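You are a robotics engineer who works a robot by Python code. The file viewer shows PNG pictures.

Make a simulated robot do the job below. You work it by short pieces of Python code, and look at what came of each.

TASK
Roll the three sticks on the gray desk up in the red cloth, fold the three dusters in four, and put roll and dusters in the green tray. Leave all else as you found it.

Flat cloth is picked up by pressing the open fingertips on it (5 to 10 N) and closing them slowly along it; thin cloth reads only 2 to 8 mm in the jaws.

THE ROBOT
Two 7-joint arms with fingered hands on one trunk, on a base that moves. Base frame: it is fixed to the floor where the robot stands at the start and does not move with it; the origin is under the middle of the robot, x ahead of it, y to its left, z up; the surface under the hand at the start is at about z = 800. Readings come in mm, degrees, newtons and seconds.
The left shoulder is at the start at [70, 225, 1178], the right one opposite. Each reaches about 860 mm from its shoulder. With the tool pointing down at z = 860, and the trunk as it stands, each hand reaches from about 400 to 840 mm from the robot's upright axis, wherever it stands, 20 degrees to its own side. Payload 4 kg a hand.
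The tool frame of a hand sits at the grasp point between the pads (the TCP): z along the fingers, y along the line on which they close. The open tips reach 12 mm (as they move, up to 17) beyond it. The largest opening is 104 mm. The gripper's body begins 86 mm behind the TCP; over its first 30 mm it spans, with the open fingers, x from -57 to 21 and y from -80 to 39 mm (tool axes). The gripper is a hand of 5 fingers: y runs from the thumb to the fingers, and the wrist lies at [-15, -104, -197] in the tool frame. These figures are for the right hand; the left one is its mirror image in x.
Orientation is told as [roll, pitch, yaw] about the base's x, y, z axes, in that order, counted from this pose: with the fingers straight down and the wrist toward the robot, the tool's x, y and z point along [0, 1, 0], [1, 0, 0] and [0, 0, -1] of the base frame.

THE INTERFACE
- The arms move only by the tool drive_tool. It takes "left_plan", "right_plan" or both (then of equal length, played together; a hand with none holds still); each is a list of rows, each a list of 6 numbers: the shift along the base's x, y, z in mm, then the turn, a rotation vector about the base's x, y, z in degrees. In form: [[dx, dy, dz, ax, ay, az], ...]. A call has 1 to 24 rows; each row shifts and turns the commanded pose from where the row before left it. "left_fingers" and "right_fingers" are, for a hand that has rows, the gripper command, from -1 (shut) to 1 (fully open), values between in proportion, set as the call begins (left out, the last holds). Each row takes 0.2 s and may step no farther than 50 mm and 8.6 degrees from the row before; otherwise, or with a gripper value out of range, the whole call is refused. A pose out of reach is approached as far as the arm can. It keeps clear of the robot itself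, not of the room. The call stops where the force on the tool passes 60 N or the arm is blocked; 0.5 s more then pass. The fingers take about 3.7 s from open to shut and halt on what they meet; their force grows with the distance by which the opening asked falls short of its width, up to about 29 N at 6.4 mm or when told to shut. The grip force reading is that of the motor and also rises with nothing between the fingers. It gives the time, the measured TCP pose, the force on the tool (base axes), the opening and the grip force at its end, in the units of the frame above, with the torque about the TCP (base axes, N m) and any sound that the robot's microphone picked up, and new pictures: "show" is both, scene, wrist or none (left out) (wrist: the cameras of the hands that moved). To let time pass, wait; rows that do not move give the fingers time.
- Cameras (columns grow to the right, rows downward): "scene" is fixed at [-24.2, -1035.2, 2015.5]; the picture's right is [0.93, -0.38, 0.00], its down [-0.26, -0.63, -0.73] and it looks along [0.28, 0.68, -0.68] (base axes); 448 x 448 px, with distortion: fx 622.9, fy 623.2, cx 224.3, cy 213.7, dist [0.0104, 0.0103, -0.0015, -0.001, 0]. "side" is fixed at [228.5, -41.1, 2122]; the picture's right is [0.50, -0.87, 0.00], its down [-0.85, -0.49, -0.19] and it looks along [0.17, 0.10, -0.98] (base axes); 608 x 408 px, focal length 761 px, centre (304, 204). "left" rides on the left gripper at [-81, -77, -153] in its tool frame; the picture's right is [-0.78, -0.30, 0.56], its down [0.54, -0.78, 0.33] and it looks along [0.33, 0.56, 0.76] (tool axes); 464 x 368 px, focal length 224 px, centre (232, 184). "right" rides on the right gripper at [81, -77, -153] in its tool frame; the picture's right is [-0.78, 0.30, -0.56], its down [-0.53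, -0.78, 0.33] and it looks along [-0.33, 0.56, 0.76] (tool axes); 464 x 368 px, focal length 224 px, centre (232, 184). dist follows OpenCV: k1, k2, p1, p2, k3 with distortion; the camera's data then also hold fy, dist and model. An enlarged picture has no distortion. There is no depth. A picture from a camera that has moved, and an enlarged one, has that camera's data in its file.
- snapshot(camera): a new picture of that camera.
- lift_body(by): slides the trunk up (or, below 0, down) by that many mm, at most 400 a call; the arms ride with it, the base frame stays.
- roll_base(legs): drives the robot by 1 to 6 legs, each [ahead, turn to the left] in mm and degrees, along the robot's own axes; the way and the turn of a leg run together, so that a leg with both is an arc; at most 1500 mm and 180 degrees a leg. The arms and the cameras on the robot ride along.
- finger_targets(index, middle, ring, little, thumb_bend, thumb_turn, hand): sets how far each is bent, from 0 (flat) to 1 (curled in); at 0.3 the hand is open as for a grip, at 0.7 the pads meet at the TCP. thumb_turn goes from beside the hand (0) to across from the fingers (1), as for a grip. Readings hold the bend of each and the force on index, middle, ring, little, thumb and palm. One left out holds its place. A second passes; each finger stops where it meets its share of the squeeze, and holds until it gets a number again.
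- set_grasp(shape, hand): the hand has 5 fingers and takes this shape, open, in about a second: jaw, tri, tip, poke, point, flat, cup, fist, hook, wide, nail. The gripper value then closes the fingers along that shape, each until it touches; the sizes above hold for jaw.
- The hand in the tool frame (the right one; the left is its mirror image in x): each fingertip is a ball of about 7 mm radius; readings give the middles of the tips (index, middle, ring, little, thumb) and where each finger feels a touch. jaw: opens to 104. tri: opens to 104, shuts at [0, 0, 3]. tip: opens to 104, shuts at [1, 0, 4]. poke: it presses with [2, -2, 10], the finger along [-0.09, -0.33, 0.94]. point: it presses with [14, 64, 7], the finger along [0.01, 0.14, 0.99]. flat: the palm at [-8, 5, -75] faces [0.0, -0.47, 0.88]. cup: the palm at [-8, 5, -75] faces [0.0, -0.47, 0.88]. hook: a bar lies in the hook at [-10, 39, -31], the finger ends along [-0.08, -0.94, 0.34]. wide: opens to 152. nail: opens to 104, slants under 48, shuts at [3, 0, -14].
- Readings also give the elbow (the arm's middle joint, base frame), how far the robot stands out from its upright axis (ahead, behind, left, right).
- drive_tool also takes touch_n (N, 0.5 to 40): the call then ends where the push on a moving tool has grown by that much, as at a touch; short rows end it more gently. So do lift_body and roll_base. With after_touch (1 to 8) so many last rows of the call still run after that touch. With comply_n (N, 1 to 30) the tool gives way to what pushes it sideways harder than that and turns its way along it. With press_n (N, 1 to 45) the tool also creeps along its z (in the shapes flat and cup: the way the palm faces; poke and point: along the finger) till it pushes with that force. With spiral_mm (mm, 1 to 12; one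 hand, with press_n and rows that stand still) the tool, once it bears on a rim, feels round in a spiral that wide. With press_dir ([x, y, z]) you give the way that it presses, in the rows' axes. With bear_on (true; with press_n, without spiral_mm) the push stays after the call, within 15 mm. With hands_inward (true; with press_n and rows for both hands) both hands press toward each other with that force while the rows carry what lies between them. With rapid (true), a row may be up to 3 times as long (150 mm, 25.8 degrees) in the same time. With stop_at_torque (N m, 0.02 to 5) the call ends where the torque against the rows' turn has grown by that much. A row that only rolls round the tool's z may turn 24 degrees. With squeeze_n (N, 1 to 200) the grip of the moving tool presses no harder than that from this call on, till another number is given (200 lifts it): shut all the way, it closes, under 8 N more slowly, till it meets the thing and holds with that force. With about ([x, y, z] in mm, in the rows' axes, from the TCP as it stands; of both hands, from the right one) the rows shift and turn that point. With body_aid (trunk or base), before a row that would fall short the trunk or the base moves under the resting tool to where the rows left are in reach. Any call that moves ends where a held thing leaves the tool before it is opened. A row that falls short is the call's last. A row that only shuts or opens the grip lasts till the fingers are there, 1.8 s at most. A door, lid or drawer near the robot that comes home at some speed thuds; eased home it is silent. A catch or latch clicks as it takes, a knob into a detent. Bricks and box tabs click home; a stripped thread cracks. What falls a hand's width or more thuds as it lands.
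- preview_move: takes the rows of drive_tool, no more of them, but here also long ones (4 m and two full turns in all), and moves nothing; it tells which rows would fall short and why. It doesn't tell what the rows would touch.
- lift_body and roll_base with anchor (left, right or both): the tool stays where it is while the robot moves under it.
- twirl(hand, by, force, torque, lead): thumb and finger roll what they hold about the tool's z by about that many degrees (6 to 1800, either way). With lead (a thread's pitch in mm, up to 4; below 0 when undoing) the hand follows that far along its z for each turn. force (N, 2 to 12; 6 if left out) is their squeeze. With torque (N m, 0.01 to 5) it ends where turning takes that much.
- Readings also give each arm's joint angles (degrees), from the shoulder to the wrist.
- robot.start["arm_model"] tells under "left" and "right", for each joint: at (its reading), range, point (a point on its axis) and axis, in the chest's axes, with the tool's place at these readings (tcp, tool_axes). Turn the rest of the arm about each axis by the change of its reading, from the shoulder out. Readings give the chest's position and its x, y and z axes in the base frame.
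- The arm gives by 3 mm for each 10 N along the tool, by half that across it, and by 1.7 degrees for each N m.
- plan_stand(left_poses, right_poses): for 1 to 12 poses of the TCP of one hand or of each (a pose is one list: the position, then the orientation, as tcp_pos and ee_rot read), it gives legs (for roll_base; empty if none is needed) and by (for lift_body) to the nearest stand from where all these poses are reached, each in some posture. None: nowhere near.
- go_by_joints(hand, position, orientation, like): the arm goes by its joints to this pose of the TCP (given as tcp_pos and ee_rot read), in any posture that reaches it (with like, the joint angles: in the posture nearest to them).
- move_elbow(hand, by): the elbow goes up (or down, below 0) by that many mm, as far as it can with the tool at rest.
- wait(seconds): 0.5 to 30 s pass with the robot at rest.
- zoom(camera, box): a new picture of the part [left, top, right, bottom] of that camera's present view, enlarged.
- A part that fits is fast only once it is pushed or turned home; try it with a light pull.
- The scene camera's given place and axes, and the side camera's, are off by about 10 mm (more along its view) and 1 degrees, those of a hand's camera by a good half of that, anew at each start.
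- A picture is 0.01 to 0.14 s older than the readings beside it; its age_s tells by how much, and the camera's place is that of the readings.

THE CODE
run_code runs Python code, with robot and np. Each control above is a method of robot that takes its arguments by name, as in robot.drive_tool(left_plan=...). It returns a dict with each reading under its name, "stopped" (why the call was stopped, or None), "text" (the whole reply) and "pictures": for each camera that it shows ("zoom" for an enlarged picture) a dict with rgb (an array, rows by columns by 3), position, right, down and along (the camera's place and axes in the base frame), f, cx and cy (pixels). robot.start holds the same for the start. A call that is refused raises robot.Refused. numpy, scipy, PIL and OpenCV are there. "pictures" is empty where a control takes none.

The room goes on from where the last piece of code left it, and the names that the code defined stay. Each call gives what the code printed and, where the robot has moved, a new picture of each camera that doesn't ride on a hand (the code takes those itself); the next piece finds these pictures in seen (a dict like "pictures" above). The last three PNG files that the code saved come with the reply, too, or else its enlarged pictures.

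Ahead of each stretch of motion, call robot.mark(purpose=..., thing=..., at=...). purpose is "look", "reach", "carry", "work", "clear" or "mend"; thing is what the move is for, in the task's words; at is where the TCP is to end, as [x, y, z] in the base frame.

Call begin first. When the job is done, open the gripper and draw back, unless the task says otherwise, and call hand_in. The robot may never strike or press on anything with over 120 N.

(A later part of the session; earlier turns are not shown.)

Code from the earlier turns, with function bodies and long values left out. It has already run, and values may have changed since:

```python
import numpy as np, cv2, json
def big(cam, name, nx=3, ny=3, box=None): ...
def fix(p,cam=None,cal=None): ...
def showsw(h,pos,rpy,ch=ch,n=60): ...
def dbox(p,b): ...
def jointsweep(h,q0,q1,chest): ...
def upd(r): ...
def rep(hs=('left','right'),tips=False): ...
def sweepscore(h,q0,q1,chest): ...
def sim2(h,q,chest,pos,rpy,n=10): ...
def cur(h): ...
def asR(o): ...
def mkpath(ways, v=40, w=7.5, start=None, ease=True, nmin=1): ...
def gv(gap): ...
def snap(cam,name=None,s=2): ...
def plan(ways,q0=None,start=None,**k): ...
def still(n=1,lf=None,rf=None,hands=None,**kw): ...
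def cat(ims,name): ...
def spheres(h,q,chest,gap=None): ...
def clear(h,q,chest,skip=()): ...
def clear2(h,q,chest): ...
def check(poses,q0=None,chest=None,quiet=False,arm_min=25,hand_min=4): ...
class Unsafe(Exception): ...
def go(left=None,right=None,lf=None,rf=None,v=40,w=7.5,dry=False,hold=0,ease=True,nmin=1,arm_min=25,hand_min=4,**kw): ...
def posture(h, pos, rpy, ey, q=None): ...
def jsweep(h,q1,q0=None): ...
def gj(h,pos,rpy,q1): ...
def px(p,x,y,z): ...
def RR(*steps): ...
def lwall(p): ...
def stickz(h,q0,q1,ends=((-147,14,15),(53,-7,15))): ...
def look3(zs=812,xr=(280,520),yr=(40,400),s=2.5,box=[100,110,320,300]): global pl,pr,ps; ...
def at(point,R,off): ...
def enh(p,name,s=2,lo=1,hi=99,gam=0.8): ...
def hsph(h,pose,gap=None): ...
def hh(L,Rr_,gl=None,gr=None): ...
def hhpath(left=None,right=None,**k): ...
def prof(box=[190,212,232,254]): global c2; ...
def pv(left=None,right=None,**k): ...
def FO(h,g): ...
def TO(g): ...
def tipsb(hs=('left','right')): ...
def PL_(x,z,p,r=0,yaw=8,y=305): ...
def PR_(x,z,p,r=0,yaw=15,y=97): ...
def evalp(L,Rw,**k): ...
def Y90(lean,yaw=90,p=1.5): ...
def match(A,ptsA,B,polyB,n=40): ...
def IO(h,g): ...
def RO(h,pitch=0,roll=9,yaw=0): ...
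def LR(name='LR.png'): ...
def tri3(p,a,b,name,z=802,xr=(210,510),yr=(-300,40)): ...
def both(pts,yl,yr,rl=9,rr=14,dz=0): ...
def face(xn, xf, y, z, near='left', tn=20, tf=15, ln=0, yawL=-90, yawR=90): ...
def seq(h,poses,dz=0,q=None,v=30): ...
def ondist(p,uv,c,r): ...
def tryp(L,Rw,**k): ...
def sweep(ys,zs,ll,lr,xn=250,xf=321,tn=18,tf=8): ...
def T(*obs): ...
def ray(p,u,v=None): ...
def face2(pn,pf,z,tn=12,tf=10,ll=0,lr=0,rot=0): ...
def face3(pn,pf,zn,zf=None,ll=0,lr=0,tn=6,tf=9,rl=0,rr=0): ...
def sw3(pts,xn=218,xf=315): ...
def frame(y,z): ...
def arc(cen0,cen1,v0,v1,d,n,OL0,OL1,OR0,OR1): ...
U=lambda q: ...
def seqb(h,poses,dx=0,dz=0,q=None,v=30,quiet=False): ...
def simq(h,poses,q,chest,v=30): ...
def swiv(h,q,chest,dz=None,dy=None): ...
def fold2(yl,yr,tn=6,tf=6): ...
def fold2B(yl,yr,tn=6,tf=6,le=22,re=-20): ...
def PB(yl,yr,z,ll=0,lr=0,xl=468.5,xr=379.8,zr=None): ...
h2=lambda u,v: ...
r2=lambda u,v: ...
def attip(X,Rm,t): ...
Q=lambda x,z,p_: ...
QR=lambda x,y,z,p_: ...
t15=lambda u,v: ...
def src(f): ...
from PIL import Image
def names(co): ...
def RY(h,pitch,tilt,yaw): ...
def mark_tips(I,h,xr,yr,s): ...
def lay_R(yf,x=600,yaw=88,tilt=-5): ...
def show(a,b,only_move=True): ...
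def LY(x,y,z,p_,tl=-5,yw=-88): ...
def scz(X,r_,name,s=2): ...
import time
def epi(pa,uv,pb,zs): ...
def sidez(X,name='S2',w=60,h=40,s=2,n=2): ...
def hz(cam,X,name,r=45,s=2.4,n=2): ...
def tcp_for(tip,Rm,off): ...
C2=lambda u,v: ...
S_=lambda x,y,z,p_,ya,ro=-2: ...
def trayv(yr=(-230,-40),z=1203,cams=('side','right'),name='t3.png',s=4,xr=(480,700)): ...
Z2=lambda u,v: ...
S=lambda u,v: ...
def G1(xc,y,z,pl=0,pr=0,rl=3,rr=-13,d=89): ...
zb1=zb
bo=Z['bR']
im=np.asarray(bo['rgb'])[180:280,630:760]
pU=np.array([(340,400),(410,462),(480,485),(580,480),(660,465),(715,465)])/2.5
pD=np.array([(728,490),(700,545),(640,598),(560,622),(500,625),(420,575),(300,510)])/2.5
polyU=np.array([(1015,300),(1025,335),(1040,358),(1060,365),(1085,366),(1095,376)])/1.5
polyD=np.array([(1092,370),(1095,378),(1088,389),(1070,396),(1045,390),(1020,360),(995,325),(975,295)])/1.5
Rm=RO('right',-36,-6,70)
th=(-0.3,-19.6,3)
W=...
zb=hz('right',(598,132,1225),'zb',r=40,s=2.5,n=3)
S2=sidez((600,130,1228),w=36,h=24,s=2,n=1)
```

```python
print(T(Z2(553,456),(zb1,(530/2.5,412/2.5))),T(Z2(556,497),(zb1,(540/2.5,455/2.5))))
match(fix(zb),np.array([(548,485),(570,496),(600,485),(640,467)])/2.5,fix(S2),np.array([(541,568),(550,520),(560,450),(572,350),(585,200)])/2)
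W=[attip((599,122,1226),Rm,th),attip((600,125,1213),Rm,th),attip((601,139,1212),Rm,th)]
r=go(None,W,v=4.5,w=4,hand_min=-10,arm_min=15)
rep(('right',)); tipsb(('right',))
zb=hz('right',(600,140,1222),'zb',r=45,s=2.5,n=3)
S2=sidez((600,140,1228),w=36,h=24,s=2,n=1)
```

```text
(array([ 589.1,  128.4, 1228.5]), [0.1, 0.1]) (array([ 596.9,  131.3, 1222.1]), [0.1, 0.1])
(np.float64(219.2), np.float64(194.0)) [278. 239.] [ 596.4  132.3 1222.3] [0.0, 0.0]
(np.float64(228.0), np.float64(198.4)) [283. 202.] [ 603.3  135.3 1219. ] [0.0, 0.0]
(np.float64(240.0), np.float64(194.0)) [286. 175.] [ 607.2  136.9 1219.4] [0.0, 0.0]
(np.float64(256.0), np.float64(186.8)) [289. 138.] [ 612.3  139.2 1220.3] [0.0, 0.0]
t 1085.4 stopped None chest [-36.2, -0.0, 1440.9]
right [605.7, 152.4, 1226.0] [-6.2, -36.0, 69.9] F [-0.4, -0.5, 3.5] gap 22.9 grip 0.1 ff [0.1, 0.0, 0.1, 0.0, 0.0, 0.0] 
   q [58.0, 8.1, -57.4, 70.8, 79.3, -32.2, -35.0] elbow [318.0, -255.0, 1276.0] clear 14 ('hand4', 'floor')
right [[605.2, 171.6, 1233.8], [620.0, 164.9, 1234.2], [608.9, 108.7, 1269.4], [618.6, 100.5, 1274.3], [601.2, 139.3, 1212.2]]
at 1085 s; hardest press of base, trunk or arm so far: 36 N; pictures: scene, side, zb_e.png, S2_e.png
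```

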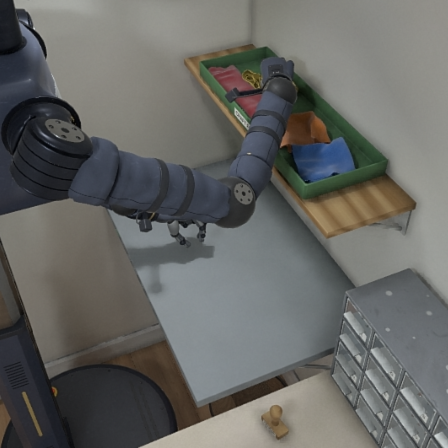

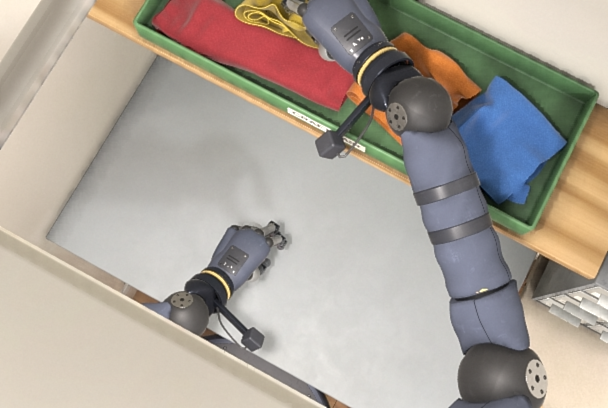

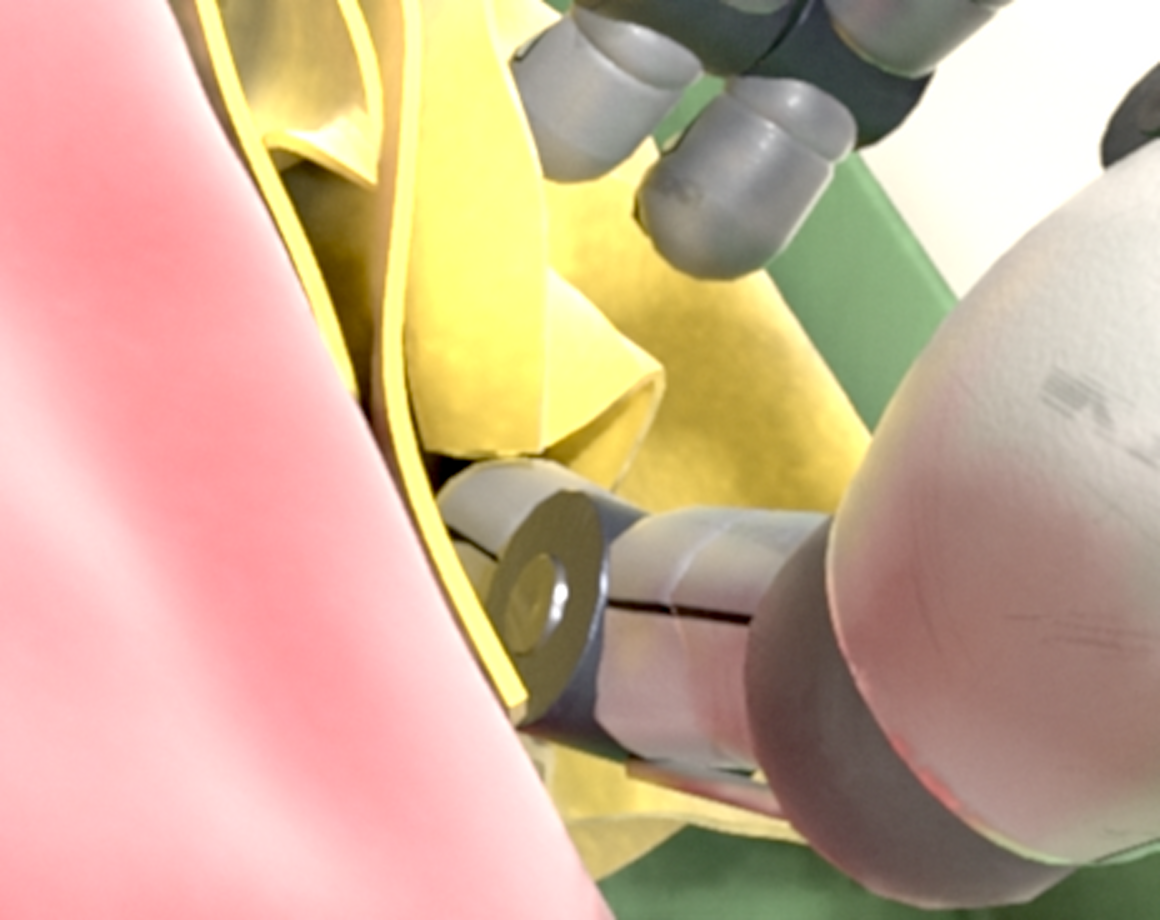

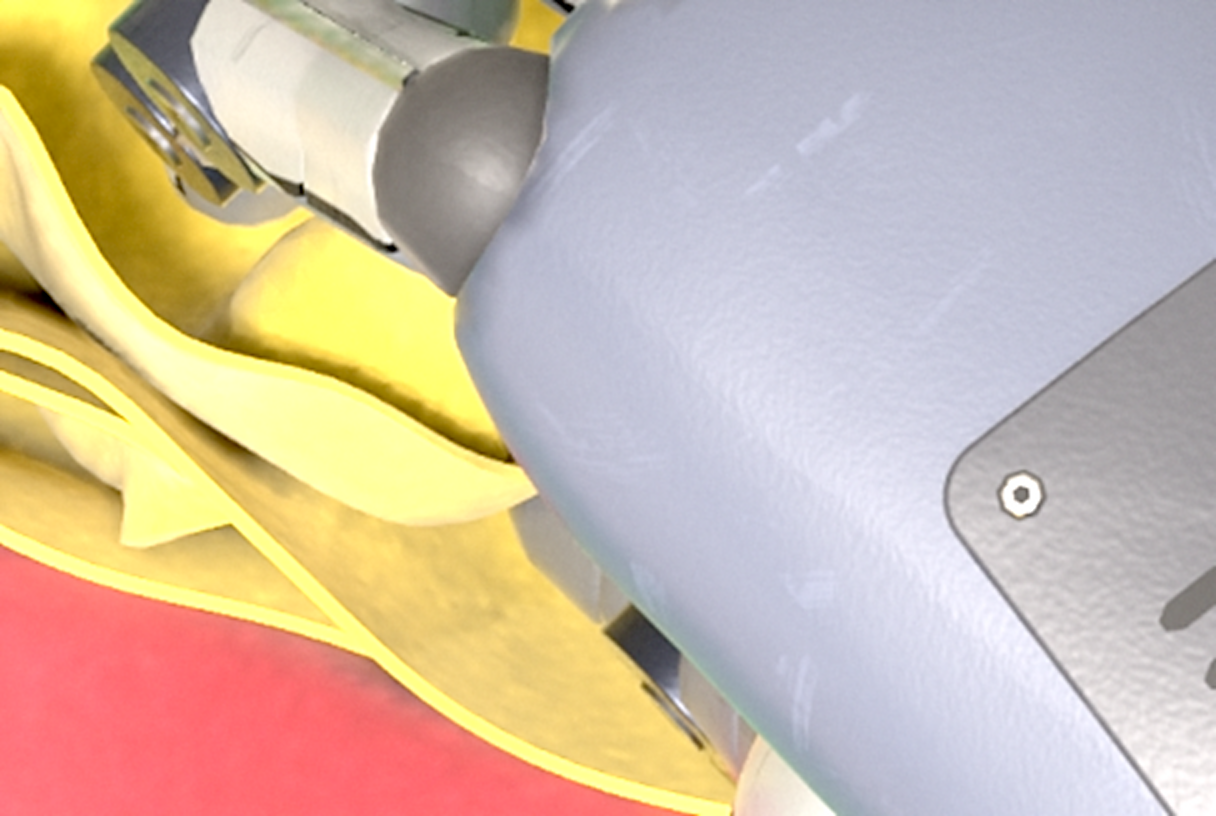

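```python
pa,Ra=cur('right'); Ra=asR(Ra)
d=-6*Ra[:,1]+np.array([0,2.5,0])
rows=[list(d/5)+[0,0,0]]*5+[[0]*6]*3
r=upd(robot.drive_tool(right_plan=np.round(rows,3).tolist(),right_fingers=-1,squeeze_n=15))
rep(('right',)); tipsb(('right',))
pa,Ra=cur('right')
robot.mark(purpose='carry',thing='yellow duster (lift it by the corner)',at=[590,135,1275])
r=go(None,[(pa+[-2,-3,18],Ra),(pa+[-8,-8,48],Ra)],v=7,hand_min=-10,arm_min=15)
rep(('right',))
zb=hz('right',(598,140,1245),'zb',r=70,s=2.5,n=2)
S2=sidez((600,140,1240),w=54,h=36,s=2,n=1)
```

```text
t 1088.6 stopped None chest [-36.2, -0.0, 1441.0]
right [604.4, 151.0, 1222.4] [-6.2, -36.0, 69.9] F [0.4, 0.0, 4.3] gap 0.0 grip 15.4 ff [0.1, 0.1, 0.1, 0.1, 0.0, 0.0] 
   q [57.5, 8.4, -57.4, 71.1, 79.3, -32.1, -35.2] elbow [317.0, -257.0, 1273.0] clear 17 ('hand4', 'floor')
right [[597.9, 158.7, 1220.0], [614.3, 148.9, 1219.6], [605.8, 103.7, 1275.3], [615.5, 94.6, 1278.8], [603.5, 148.4, 1216.0]]
t 1090.7 stopped None chest [-36.3, 0.2, 1440.8]
right [596.0, 142.5, 1270.9] [-6.3, -36.0, 69.9] F [0.5, 0.3, 3.3] gap 0.0 grip 14.8 ff [0.0, 0.0, 0.1, 0.1, 0.0, 0.0] 
   q [61.5, 11.4, -57.7, 77.4, 75.7, -34.9, -25.4] elbow [326.0, -274.0, 1294.0] clear 62 ('hand3', 'bwall')
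at 1091 s; hardest press of base, trunk or arm so far: 36 N; pictures: scene, side, zb_e.png, S2_e.png
```

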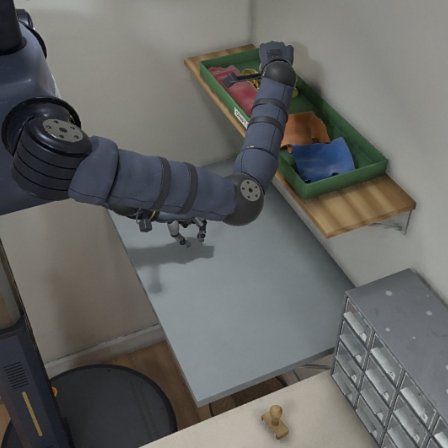

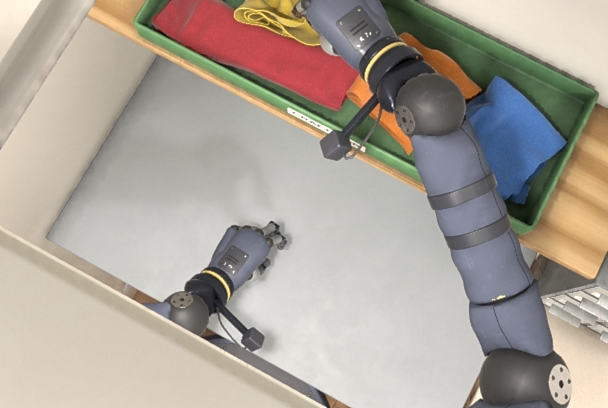

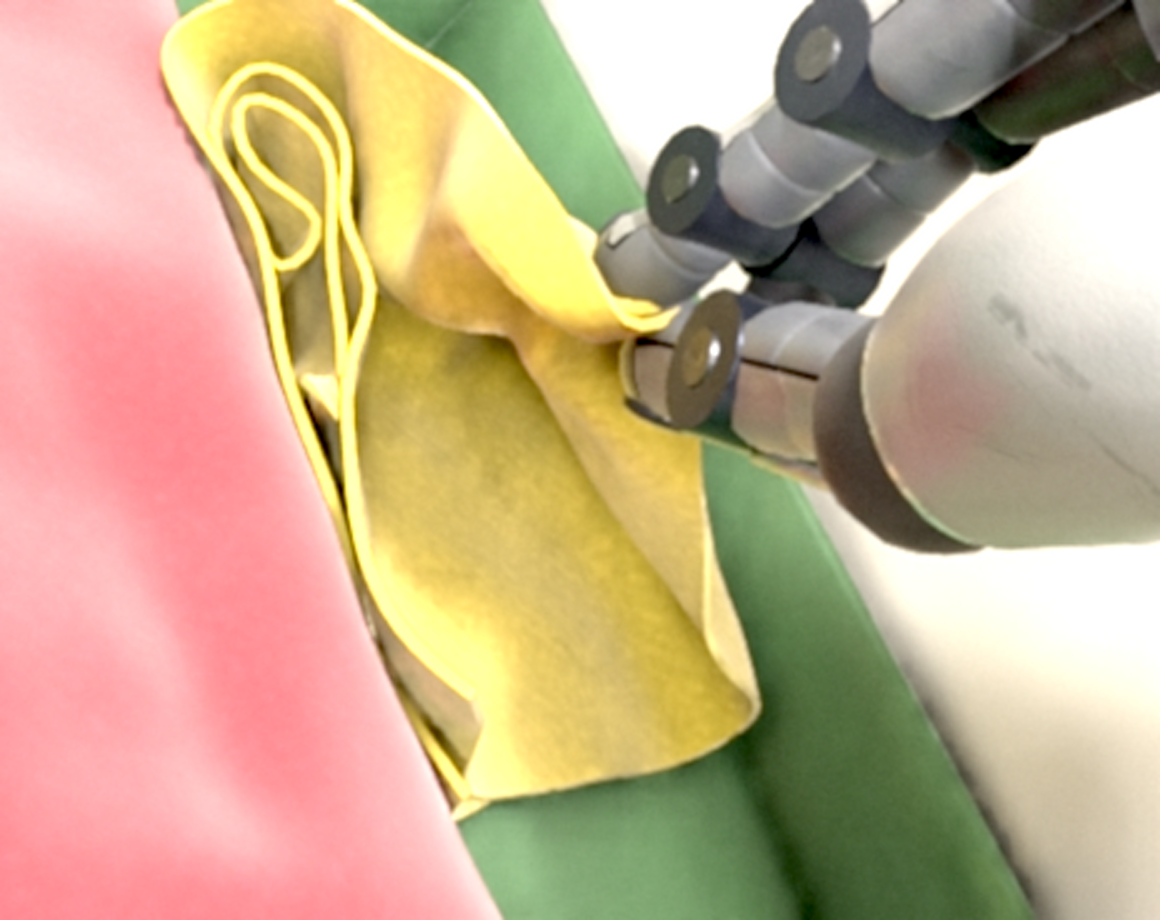

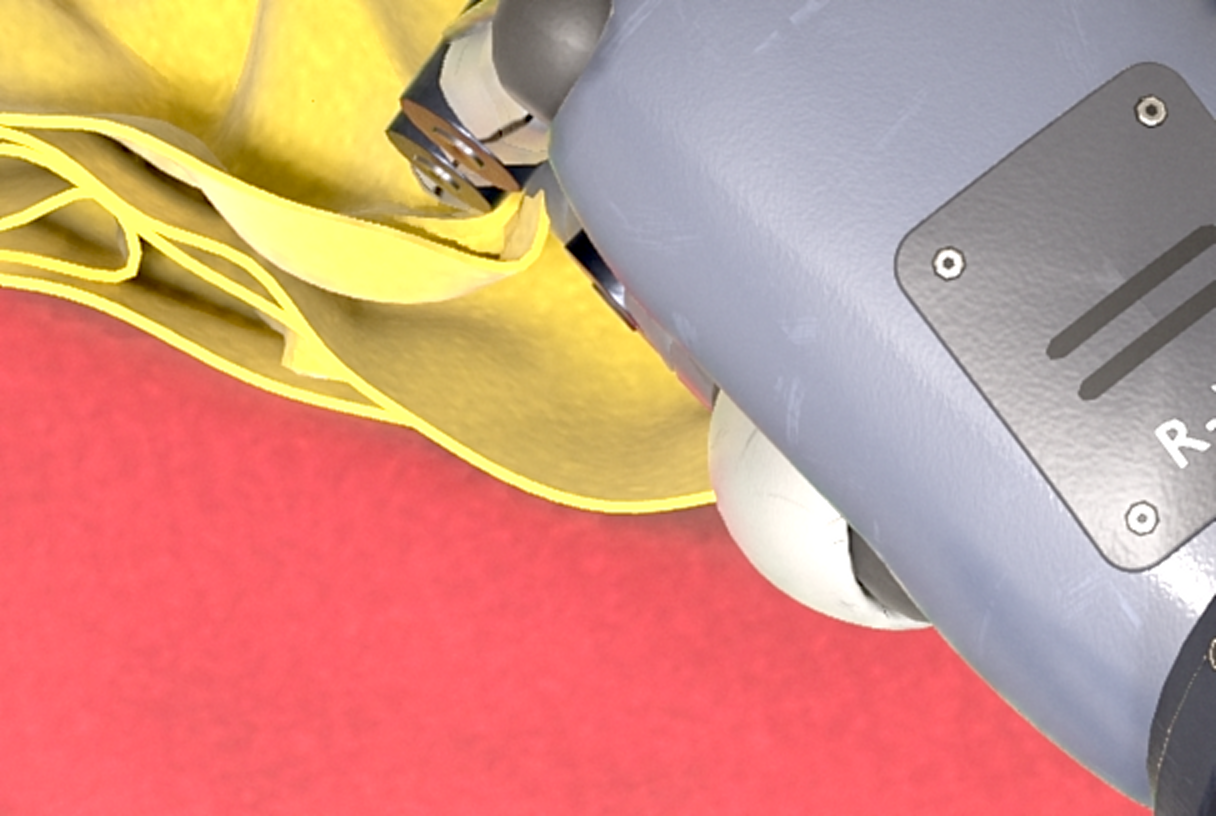

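```python
W1=[((588,148,1350),RO('right',-34,0,64)),((570,148,1460),RO('right',-33,10,52)),((525,115,1540),RO('right',-32,20,40)),((435,35,1535),RO('right',-30,28,30))]
W2=[((395,-70,1420),RO('right',-20,34,26)),((378,-150,1280),RO('right',-12,36,26)),((370,-190,1165),RO('right',-6,36,28))]
seq('right',W1+W2); print(evalp(None,W1+W2,v=22,w=6)); print(tryp(None,W1,v=22,w=6))
```

```text
right [ 588  148 1350] q [ 70.  10. -56.  80.  72. -43.  -9.] elb [ 345. -267. 1338.] err 0.0 mg 33 arm 81 ('fore0.5', 'tray_f') hand 63 ('hand3', 'bwall')
   right [ 570  148 1460] q [ 80.   9. -52.  82.  68. -53.  13.] elb [ 359. -260. 1397.] err 0.0 mg 32 arm 124 ('fore0.2', 'tray_f') hand 71 ('hand6', 'bwall')
   right [ 525  115 1540] q [ 86.  13. -47.  91.  66. -63.  33.] elb [ 359. -285. 1431.] err 0.0 mg 33 arm 162 ('fore0.0', 'tray_r') hand 87 ('hand8', 'bwall')
   right [ 435   35 1535] q [ 81.  27. -40. 118.  66. -72.  55.] elb [ 332. -364. 1409.] err 0.0 mg 26 arm 192 ('fore0.0', 'tray_r') hand 134 ('hand8', 'bwall')
   right [ 395  -70 1420] q [ 57.  50. -29. 133.  79. -65.  51.] elb [ 226. -473. 1336.] err 0.0 mg 11 arm 210 ('fore0.0', 'shelf') hand 187 ('hand2', 'tray_f')
   right [ 378 -150 1280] q [ 22.  70. -21. 132.  92. -45.  26.] elb [  95. -533. 1339.] err 0.0 mg 10 arm 257 ('fore0.8', 'shelf') hand 90 ('hand6', 'tray_f')
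   right [ 370 -190 1165] q [  8.  71. -24. 121.  98. -40.   4.] elb [  68. -533. 1327.] err 0.0 mg 13 arm 218 ('fore0.8', 'shelf') hand 42 ('hand8', 'shelf')
{'right': (79, 42, -261, 10, np.float64(0.0))}
every row is in reach
at 1091 s; hardest press of base, trunk or arm so far: 36 N; pictures: scene, side
```

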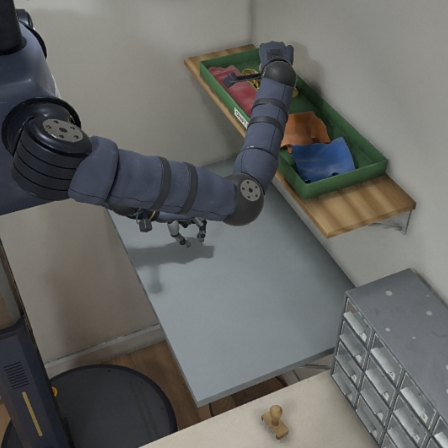

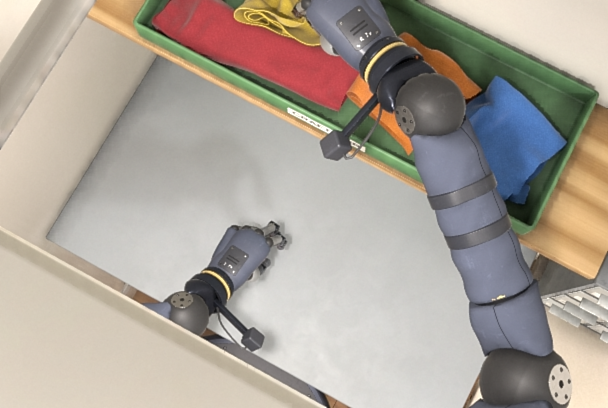

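```python
W1=[((592,150,1350),RO('right',-34,0,64)),((582,155,1470),RO('right',-34,10,52)),((545,140,1562),RO('right',-34,20,42)),((435,60,1555),RO('right',-31,28,30))]
robot.mark(purpose='carry',thing='yellow duster (take it out to refold it)',at=[370,-190,1165])
r=go(None,W1,v=22,w=6,arm_min=20)
rep(('right',))
time.sleep(1.5)
C=scz((435,60,1400),70,'C',s=2)
p=trayv(yr=(20,345),cams=('side',),s=3)
```

```text
t 1095.6 stopped None chest [-36.2, -0.1, 1441.2]
right [435.2, 60.1, 1554.4] [28.3, -31.1, 30.0] F [1.3, 0.6, 4.1] gap 0.0 grip 14.7 ff [0.0, 0.0, 0.0, 0.1, 0.0, 0.1] 
   q [84.6, 23.3, -42.3, 114.8, 64.2, -71.7, 56.8] elbow [342.0, -343.0, 1427.0] clear 214 ('hand8', 'bwall')
C (448, 448, 3) 1995.1 240.8 714.8
at 1100 s; hardest press of base, trunk or arm so far: 36 N; pictures: scene, side, C.png, C_e.png, t3.png
```

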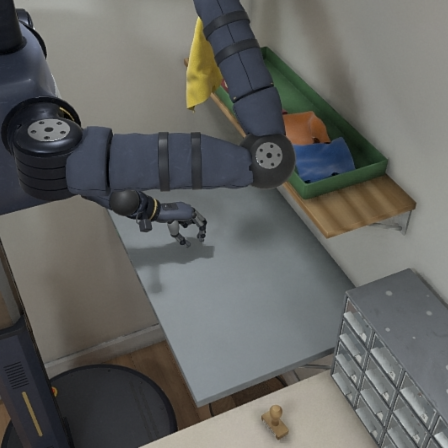

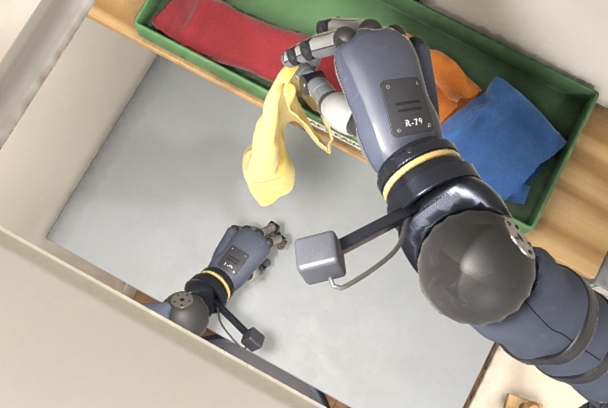

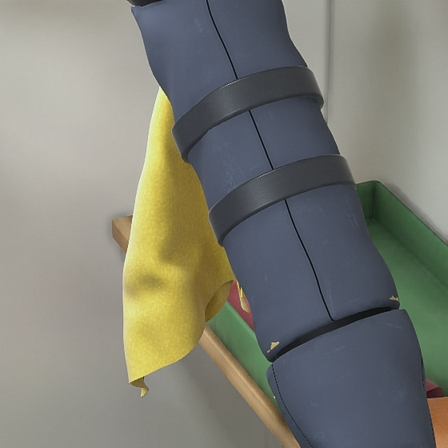

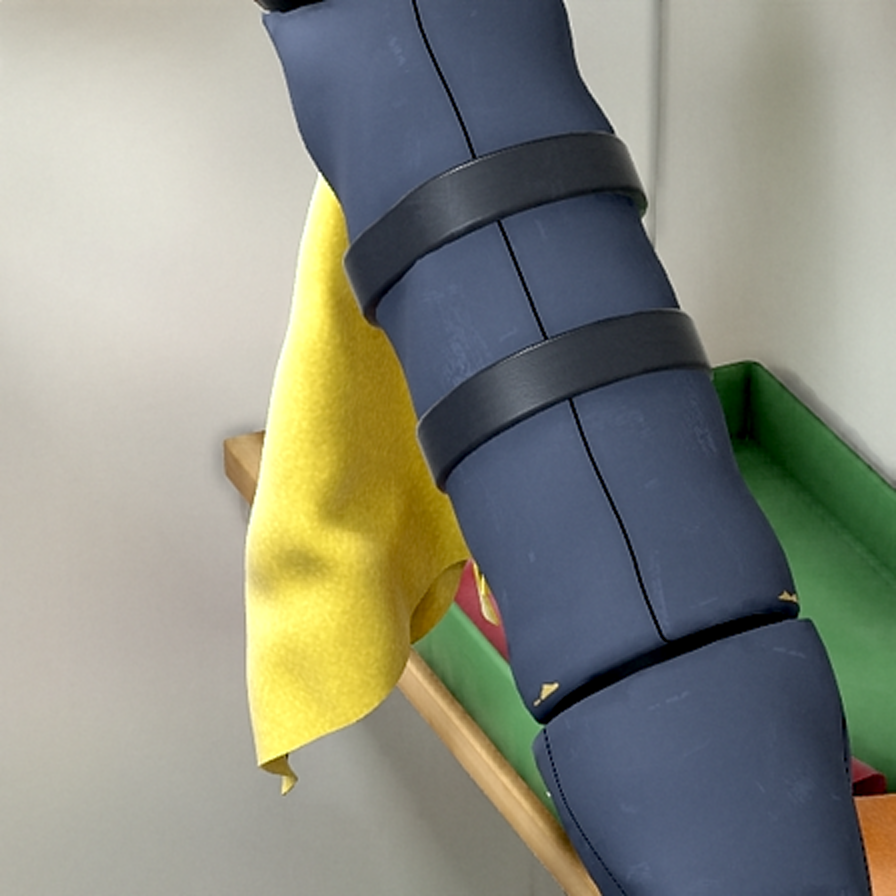

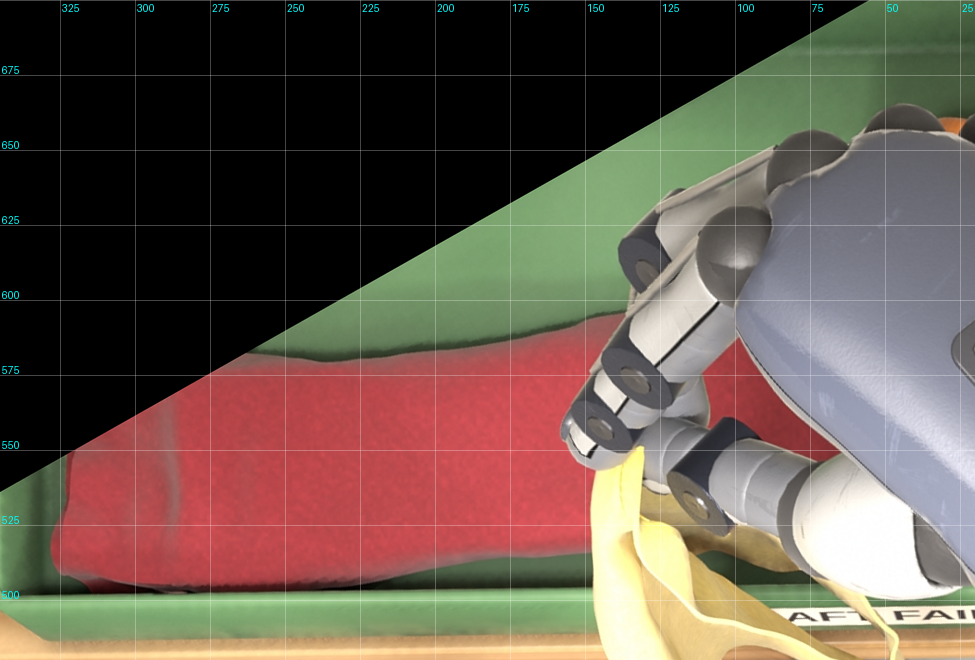

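```python
S2=sidez((410,45,1400),w=105,h=88,s=2,n=1)
zb=hz('right',(410,45,1420),'zb',r=85,s=2.5,n=2)
```

```text
at 1100 s; hardest press of base, trunk or arm so far: 36 N; pictures: S2_e.png, zb_e.png
```

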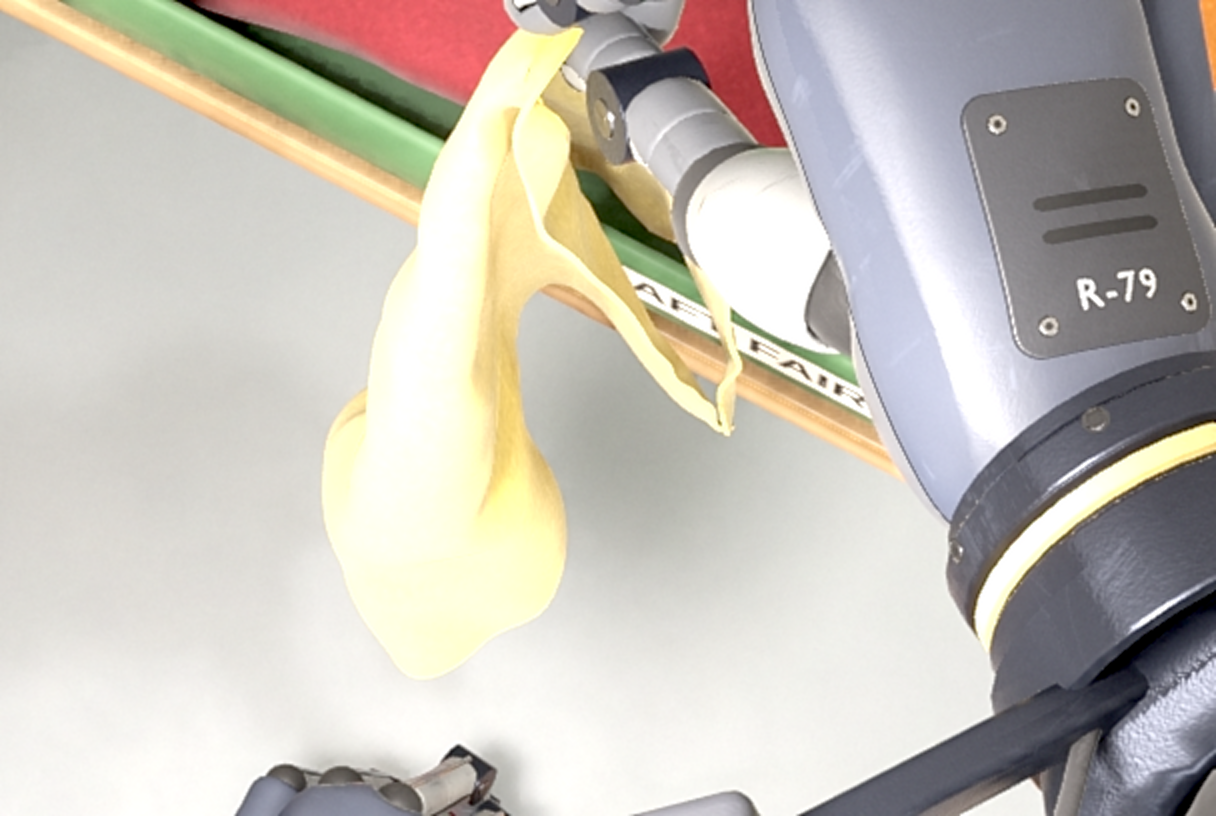

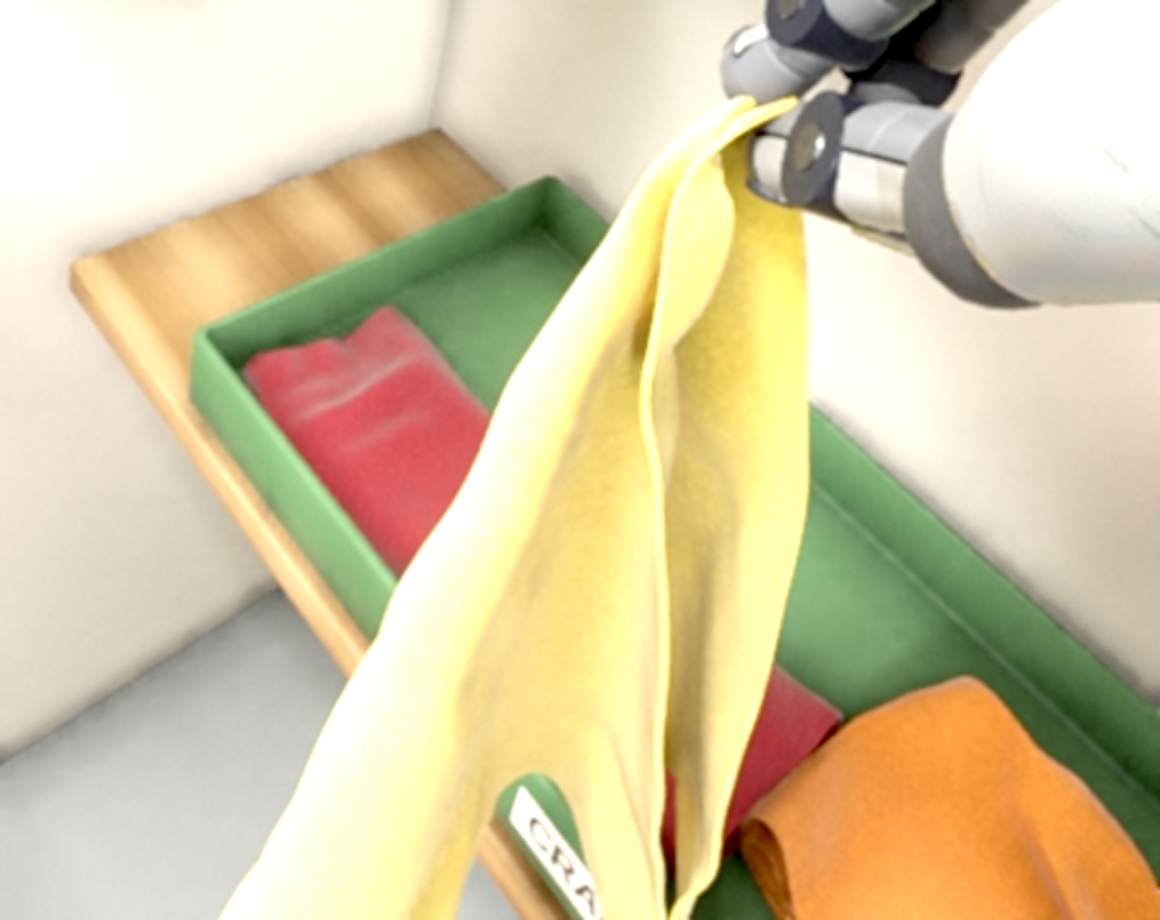

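```python
import time, inspect
rep('lr' if False else ('left','right'),True) if False else None
try:
    rep()
except Exception as e:
    print('rep err',e)
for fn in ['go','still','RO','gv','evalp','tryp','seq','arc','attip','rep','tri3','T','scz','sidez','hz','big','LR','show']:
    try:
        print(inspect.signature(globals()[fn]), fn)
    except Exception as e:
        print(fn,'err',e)
```

```text
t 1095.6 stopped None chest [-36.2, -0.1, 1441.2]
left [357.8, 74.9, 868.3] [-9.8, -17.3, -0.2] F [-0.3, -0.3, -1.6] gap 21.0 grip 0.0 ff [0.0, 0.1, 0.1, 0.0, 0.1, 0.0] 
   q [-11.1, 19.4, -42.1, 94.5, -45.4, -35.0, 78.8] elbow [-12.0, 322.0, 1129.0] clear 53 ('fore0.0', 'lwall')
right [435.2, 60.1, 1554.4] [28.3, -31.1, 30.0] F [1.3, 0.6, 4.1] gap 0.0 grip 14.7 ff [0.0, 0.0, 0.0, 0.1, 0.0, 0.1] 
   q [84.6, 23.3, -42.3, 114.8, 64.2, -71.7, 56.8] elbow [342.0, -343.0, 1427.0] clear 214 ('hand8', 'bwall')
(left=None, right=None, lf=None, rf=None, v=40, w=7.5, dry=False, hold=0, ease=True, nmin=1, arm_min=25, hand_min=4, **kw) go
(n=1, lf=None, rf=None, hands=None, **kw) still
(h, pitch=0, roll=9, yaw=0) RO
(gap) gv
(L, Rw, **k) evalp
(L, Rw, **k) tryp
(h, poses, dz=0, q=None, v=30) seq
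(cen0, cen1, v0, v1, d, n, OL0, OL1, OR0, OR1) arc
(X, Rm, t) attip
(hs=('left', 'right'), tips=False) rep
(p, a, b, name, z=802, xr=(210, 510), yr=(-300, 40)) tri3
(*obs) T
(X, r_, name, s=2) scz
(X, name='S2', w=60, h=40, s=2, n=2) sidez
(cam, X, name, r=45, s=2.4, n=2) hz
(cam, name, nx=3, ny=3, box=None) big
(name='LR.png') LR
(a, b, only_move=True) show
at 1100 s; hardest press of base, trunk or arm so far: 36 N; pictures: none, as the robot has not moved
```

```python
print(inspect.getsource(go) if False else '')
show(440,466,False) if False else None
C=scz((420,40,1420),70,'C',s=2)
S2=sidez((420,40,1450),w=150,h=100,s=2,n=1)
p=big('scene','sc.png',2,2)
```

```text
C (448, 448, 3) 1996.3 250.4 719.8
at 1100 s; hardest press of base, trunk or arm so far: 36 N; pictures: C_e.png, S2_e.png, sc.png.png
```

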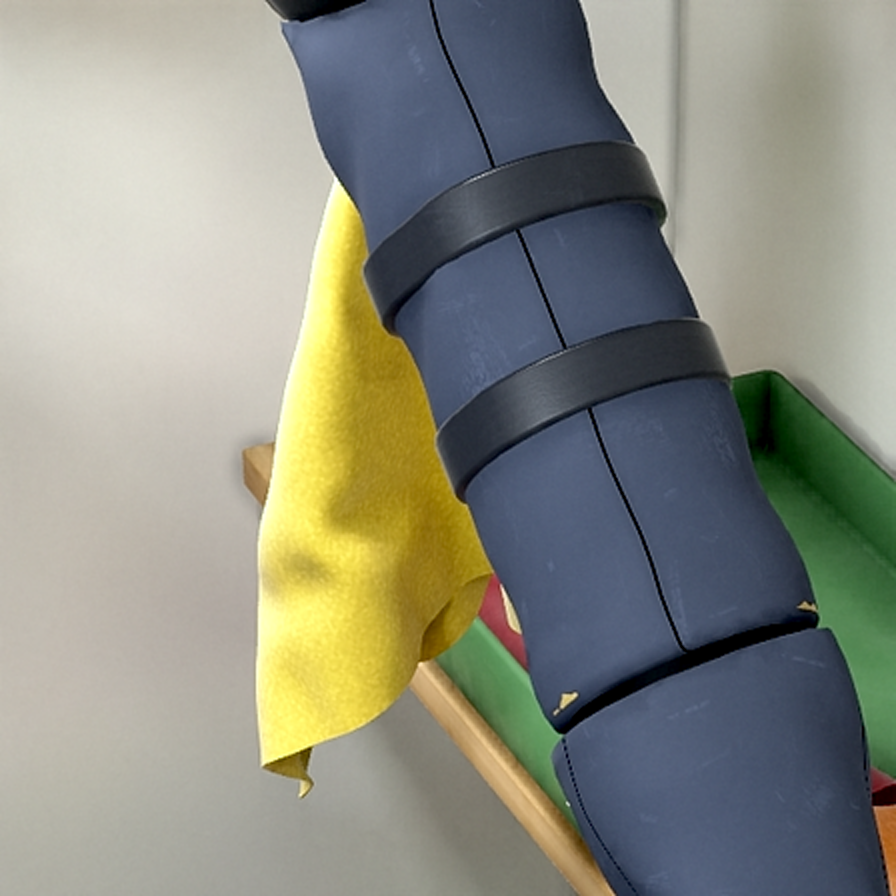

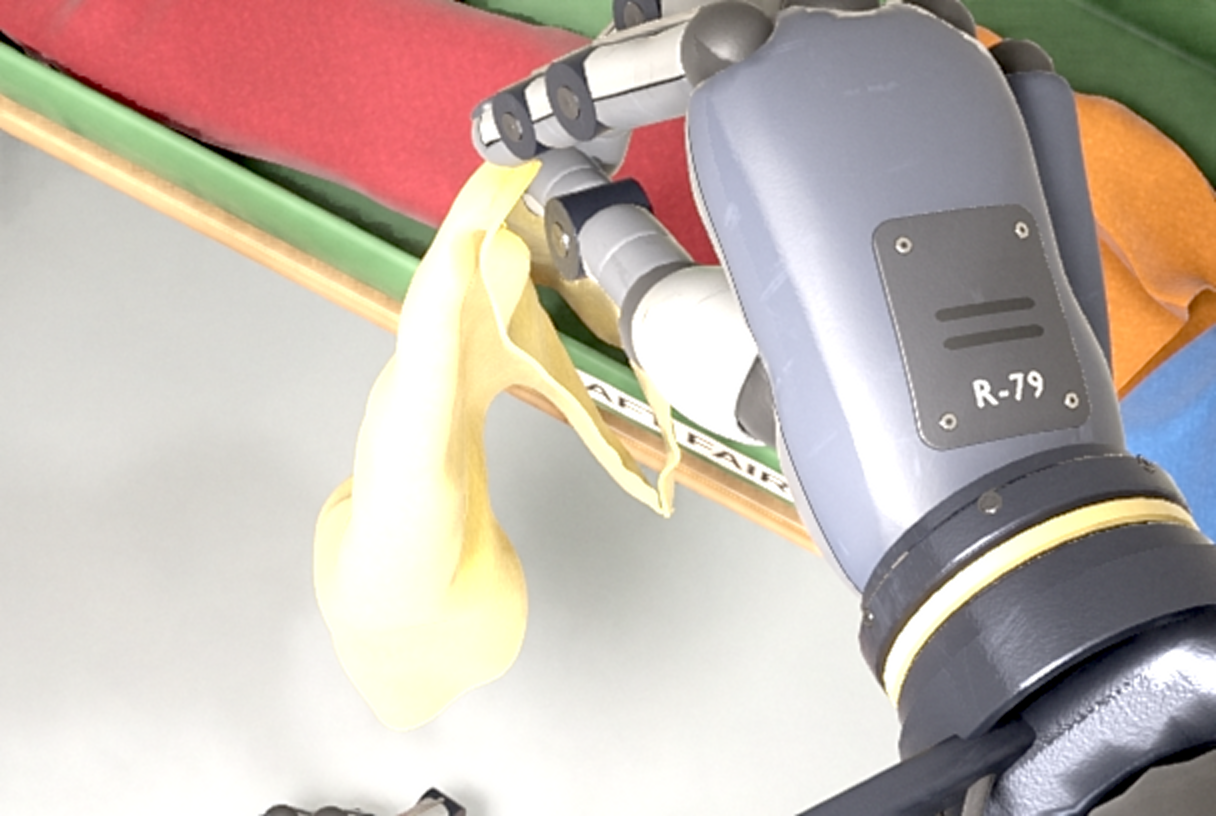

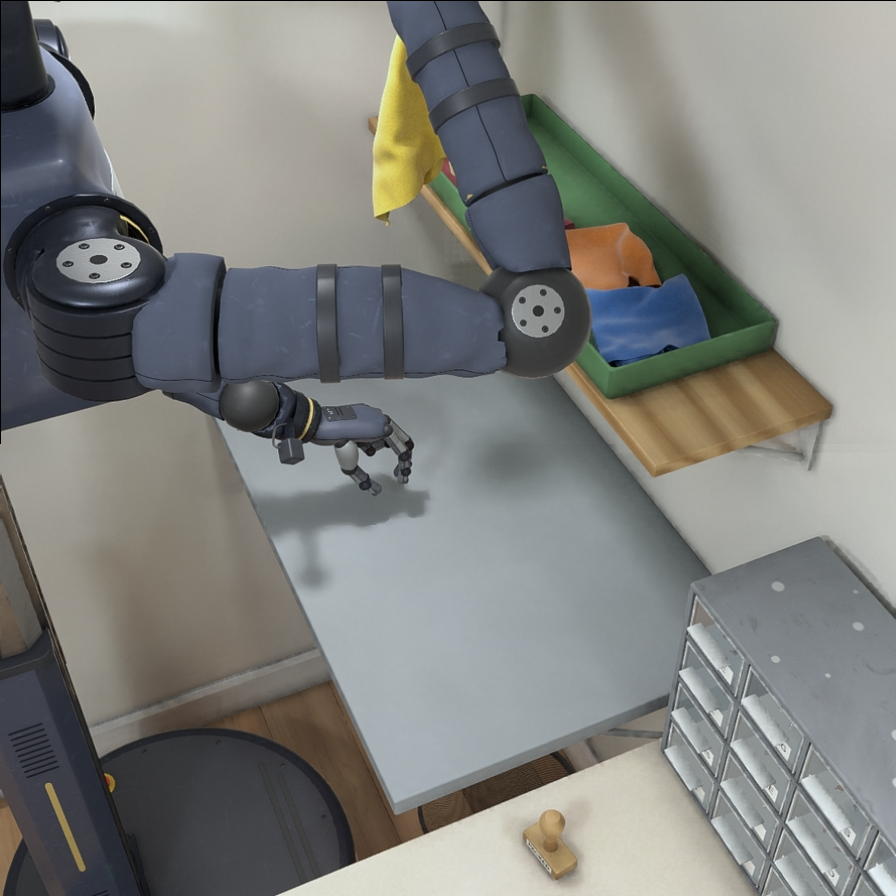

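```python
W2=[((395,-70,1420),RO('right',-20,34,26)),((378,-150,1280),RO('right',-12,36,26)),((370,-190,1165),RO('right',-6,36,28))]
WL=[((362,55,900),RO('left',-10,28,3)),((370,20,950),RO('left',-3,50,6)),((375,-5,985),RO('left',3,65,8))]
try:
    print(evalp(WL,W2,v=25))
except Exception as e:
    print(e)
```

```text
{'left': (-4, 90, 379, 43, np.float64(0.0)), 'right': (214, 42, -353, 10, np.float64(0.0)), 'hh': (234, 0, 0)}
at 1100 s; hardest press of base, trunk or arm so far: 36 N; pictures: none, as the robot has not moved
```

```python
robot.mark(purpose='carry',thing='yellow duster (down over the desk)',at=[370,-190,1165])
r=go(right=W2,v=24,w=5)
time.sleep(2.5)
rep()
C=scz((360,-190,1010),62,'C',s=2)
S2=sidez((355,-190,1000),w=80,h=54,s=2,n=2)
a,b=LR()
```

```text
t 1104.4 stopped None chest [-36.2, -0.2, 1440.2]
left [357.8, 74.7, 868.3] [-9.8, -17.3, -0.2] F [-0.2, -0.1, -1.7] gap 21.0 grip 0.1 ff [0.1, 0.1, 0.1, 0.0, 0.0, 0.1] 
   q [-11.1, 19.5, -42.1, 94.7, -45.2, -35.2, 78.6] elbow [-12.0, 322.0, 1128.0] clear 53 ('fore0.0', 'lwall')
right [369.5, -189.9, 1164.8] [35.8, -5.9, 28.2] F [1.7, 1.5, 3.8] gap 0.0 grip 15.2 ff [0.0, 0.0, 0.0, 0.1, 0.0, 0.0] 
   q [10.1, 71.7, -26.9, 121.6, 98.9, -39.3, 4.1] elbow [70.0, -536.0, 1333.0] clear 42 ('hand8', 'shelf')
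C (448, 448, 3) 2249.8 188.8 20.6
at 1107 s; hardest press of base, trunk or arm so far: 36 N; pictures: scene, side, C_e.png, S2_e.png, LR.png
```

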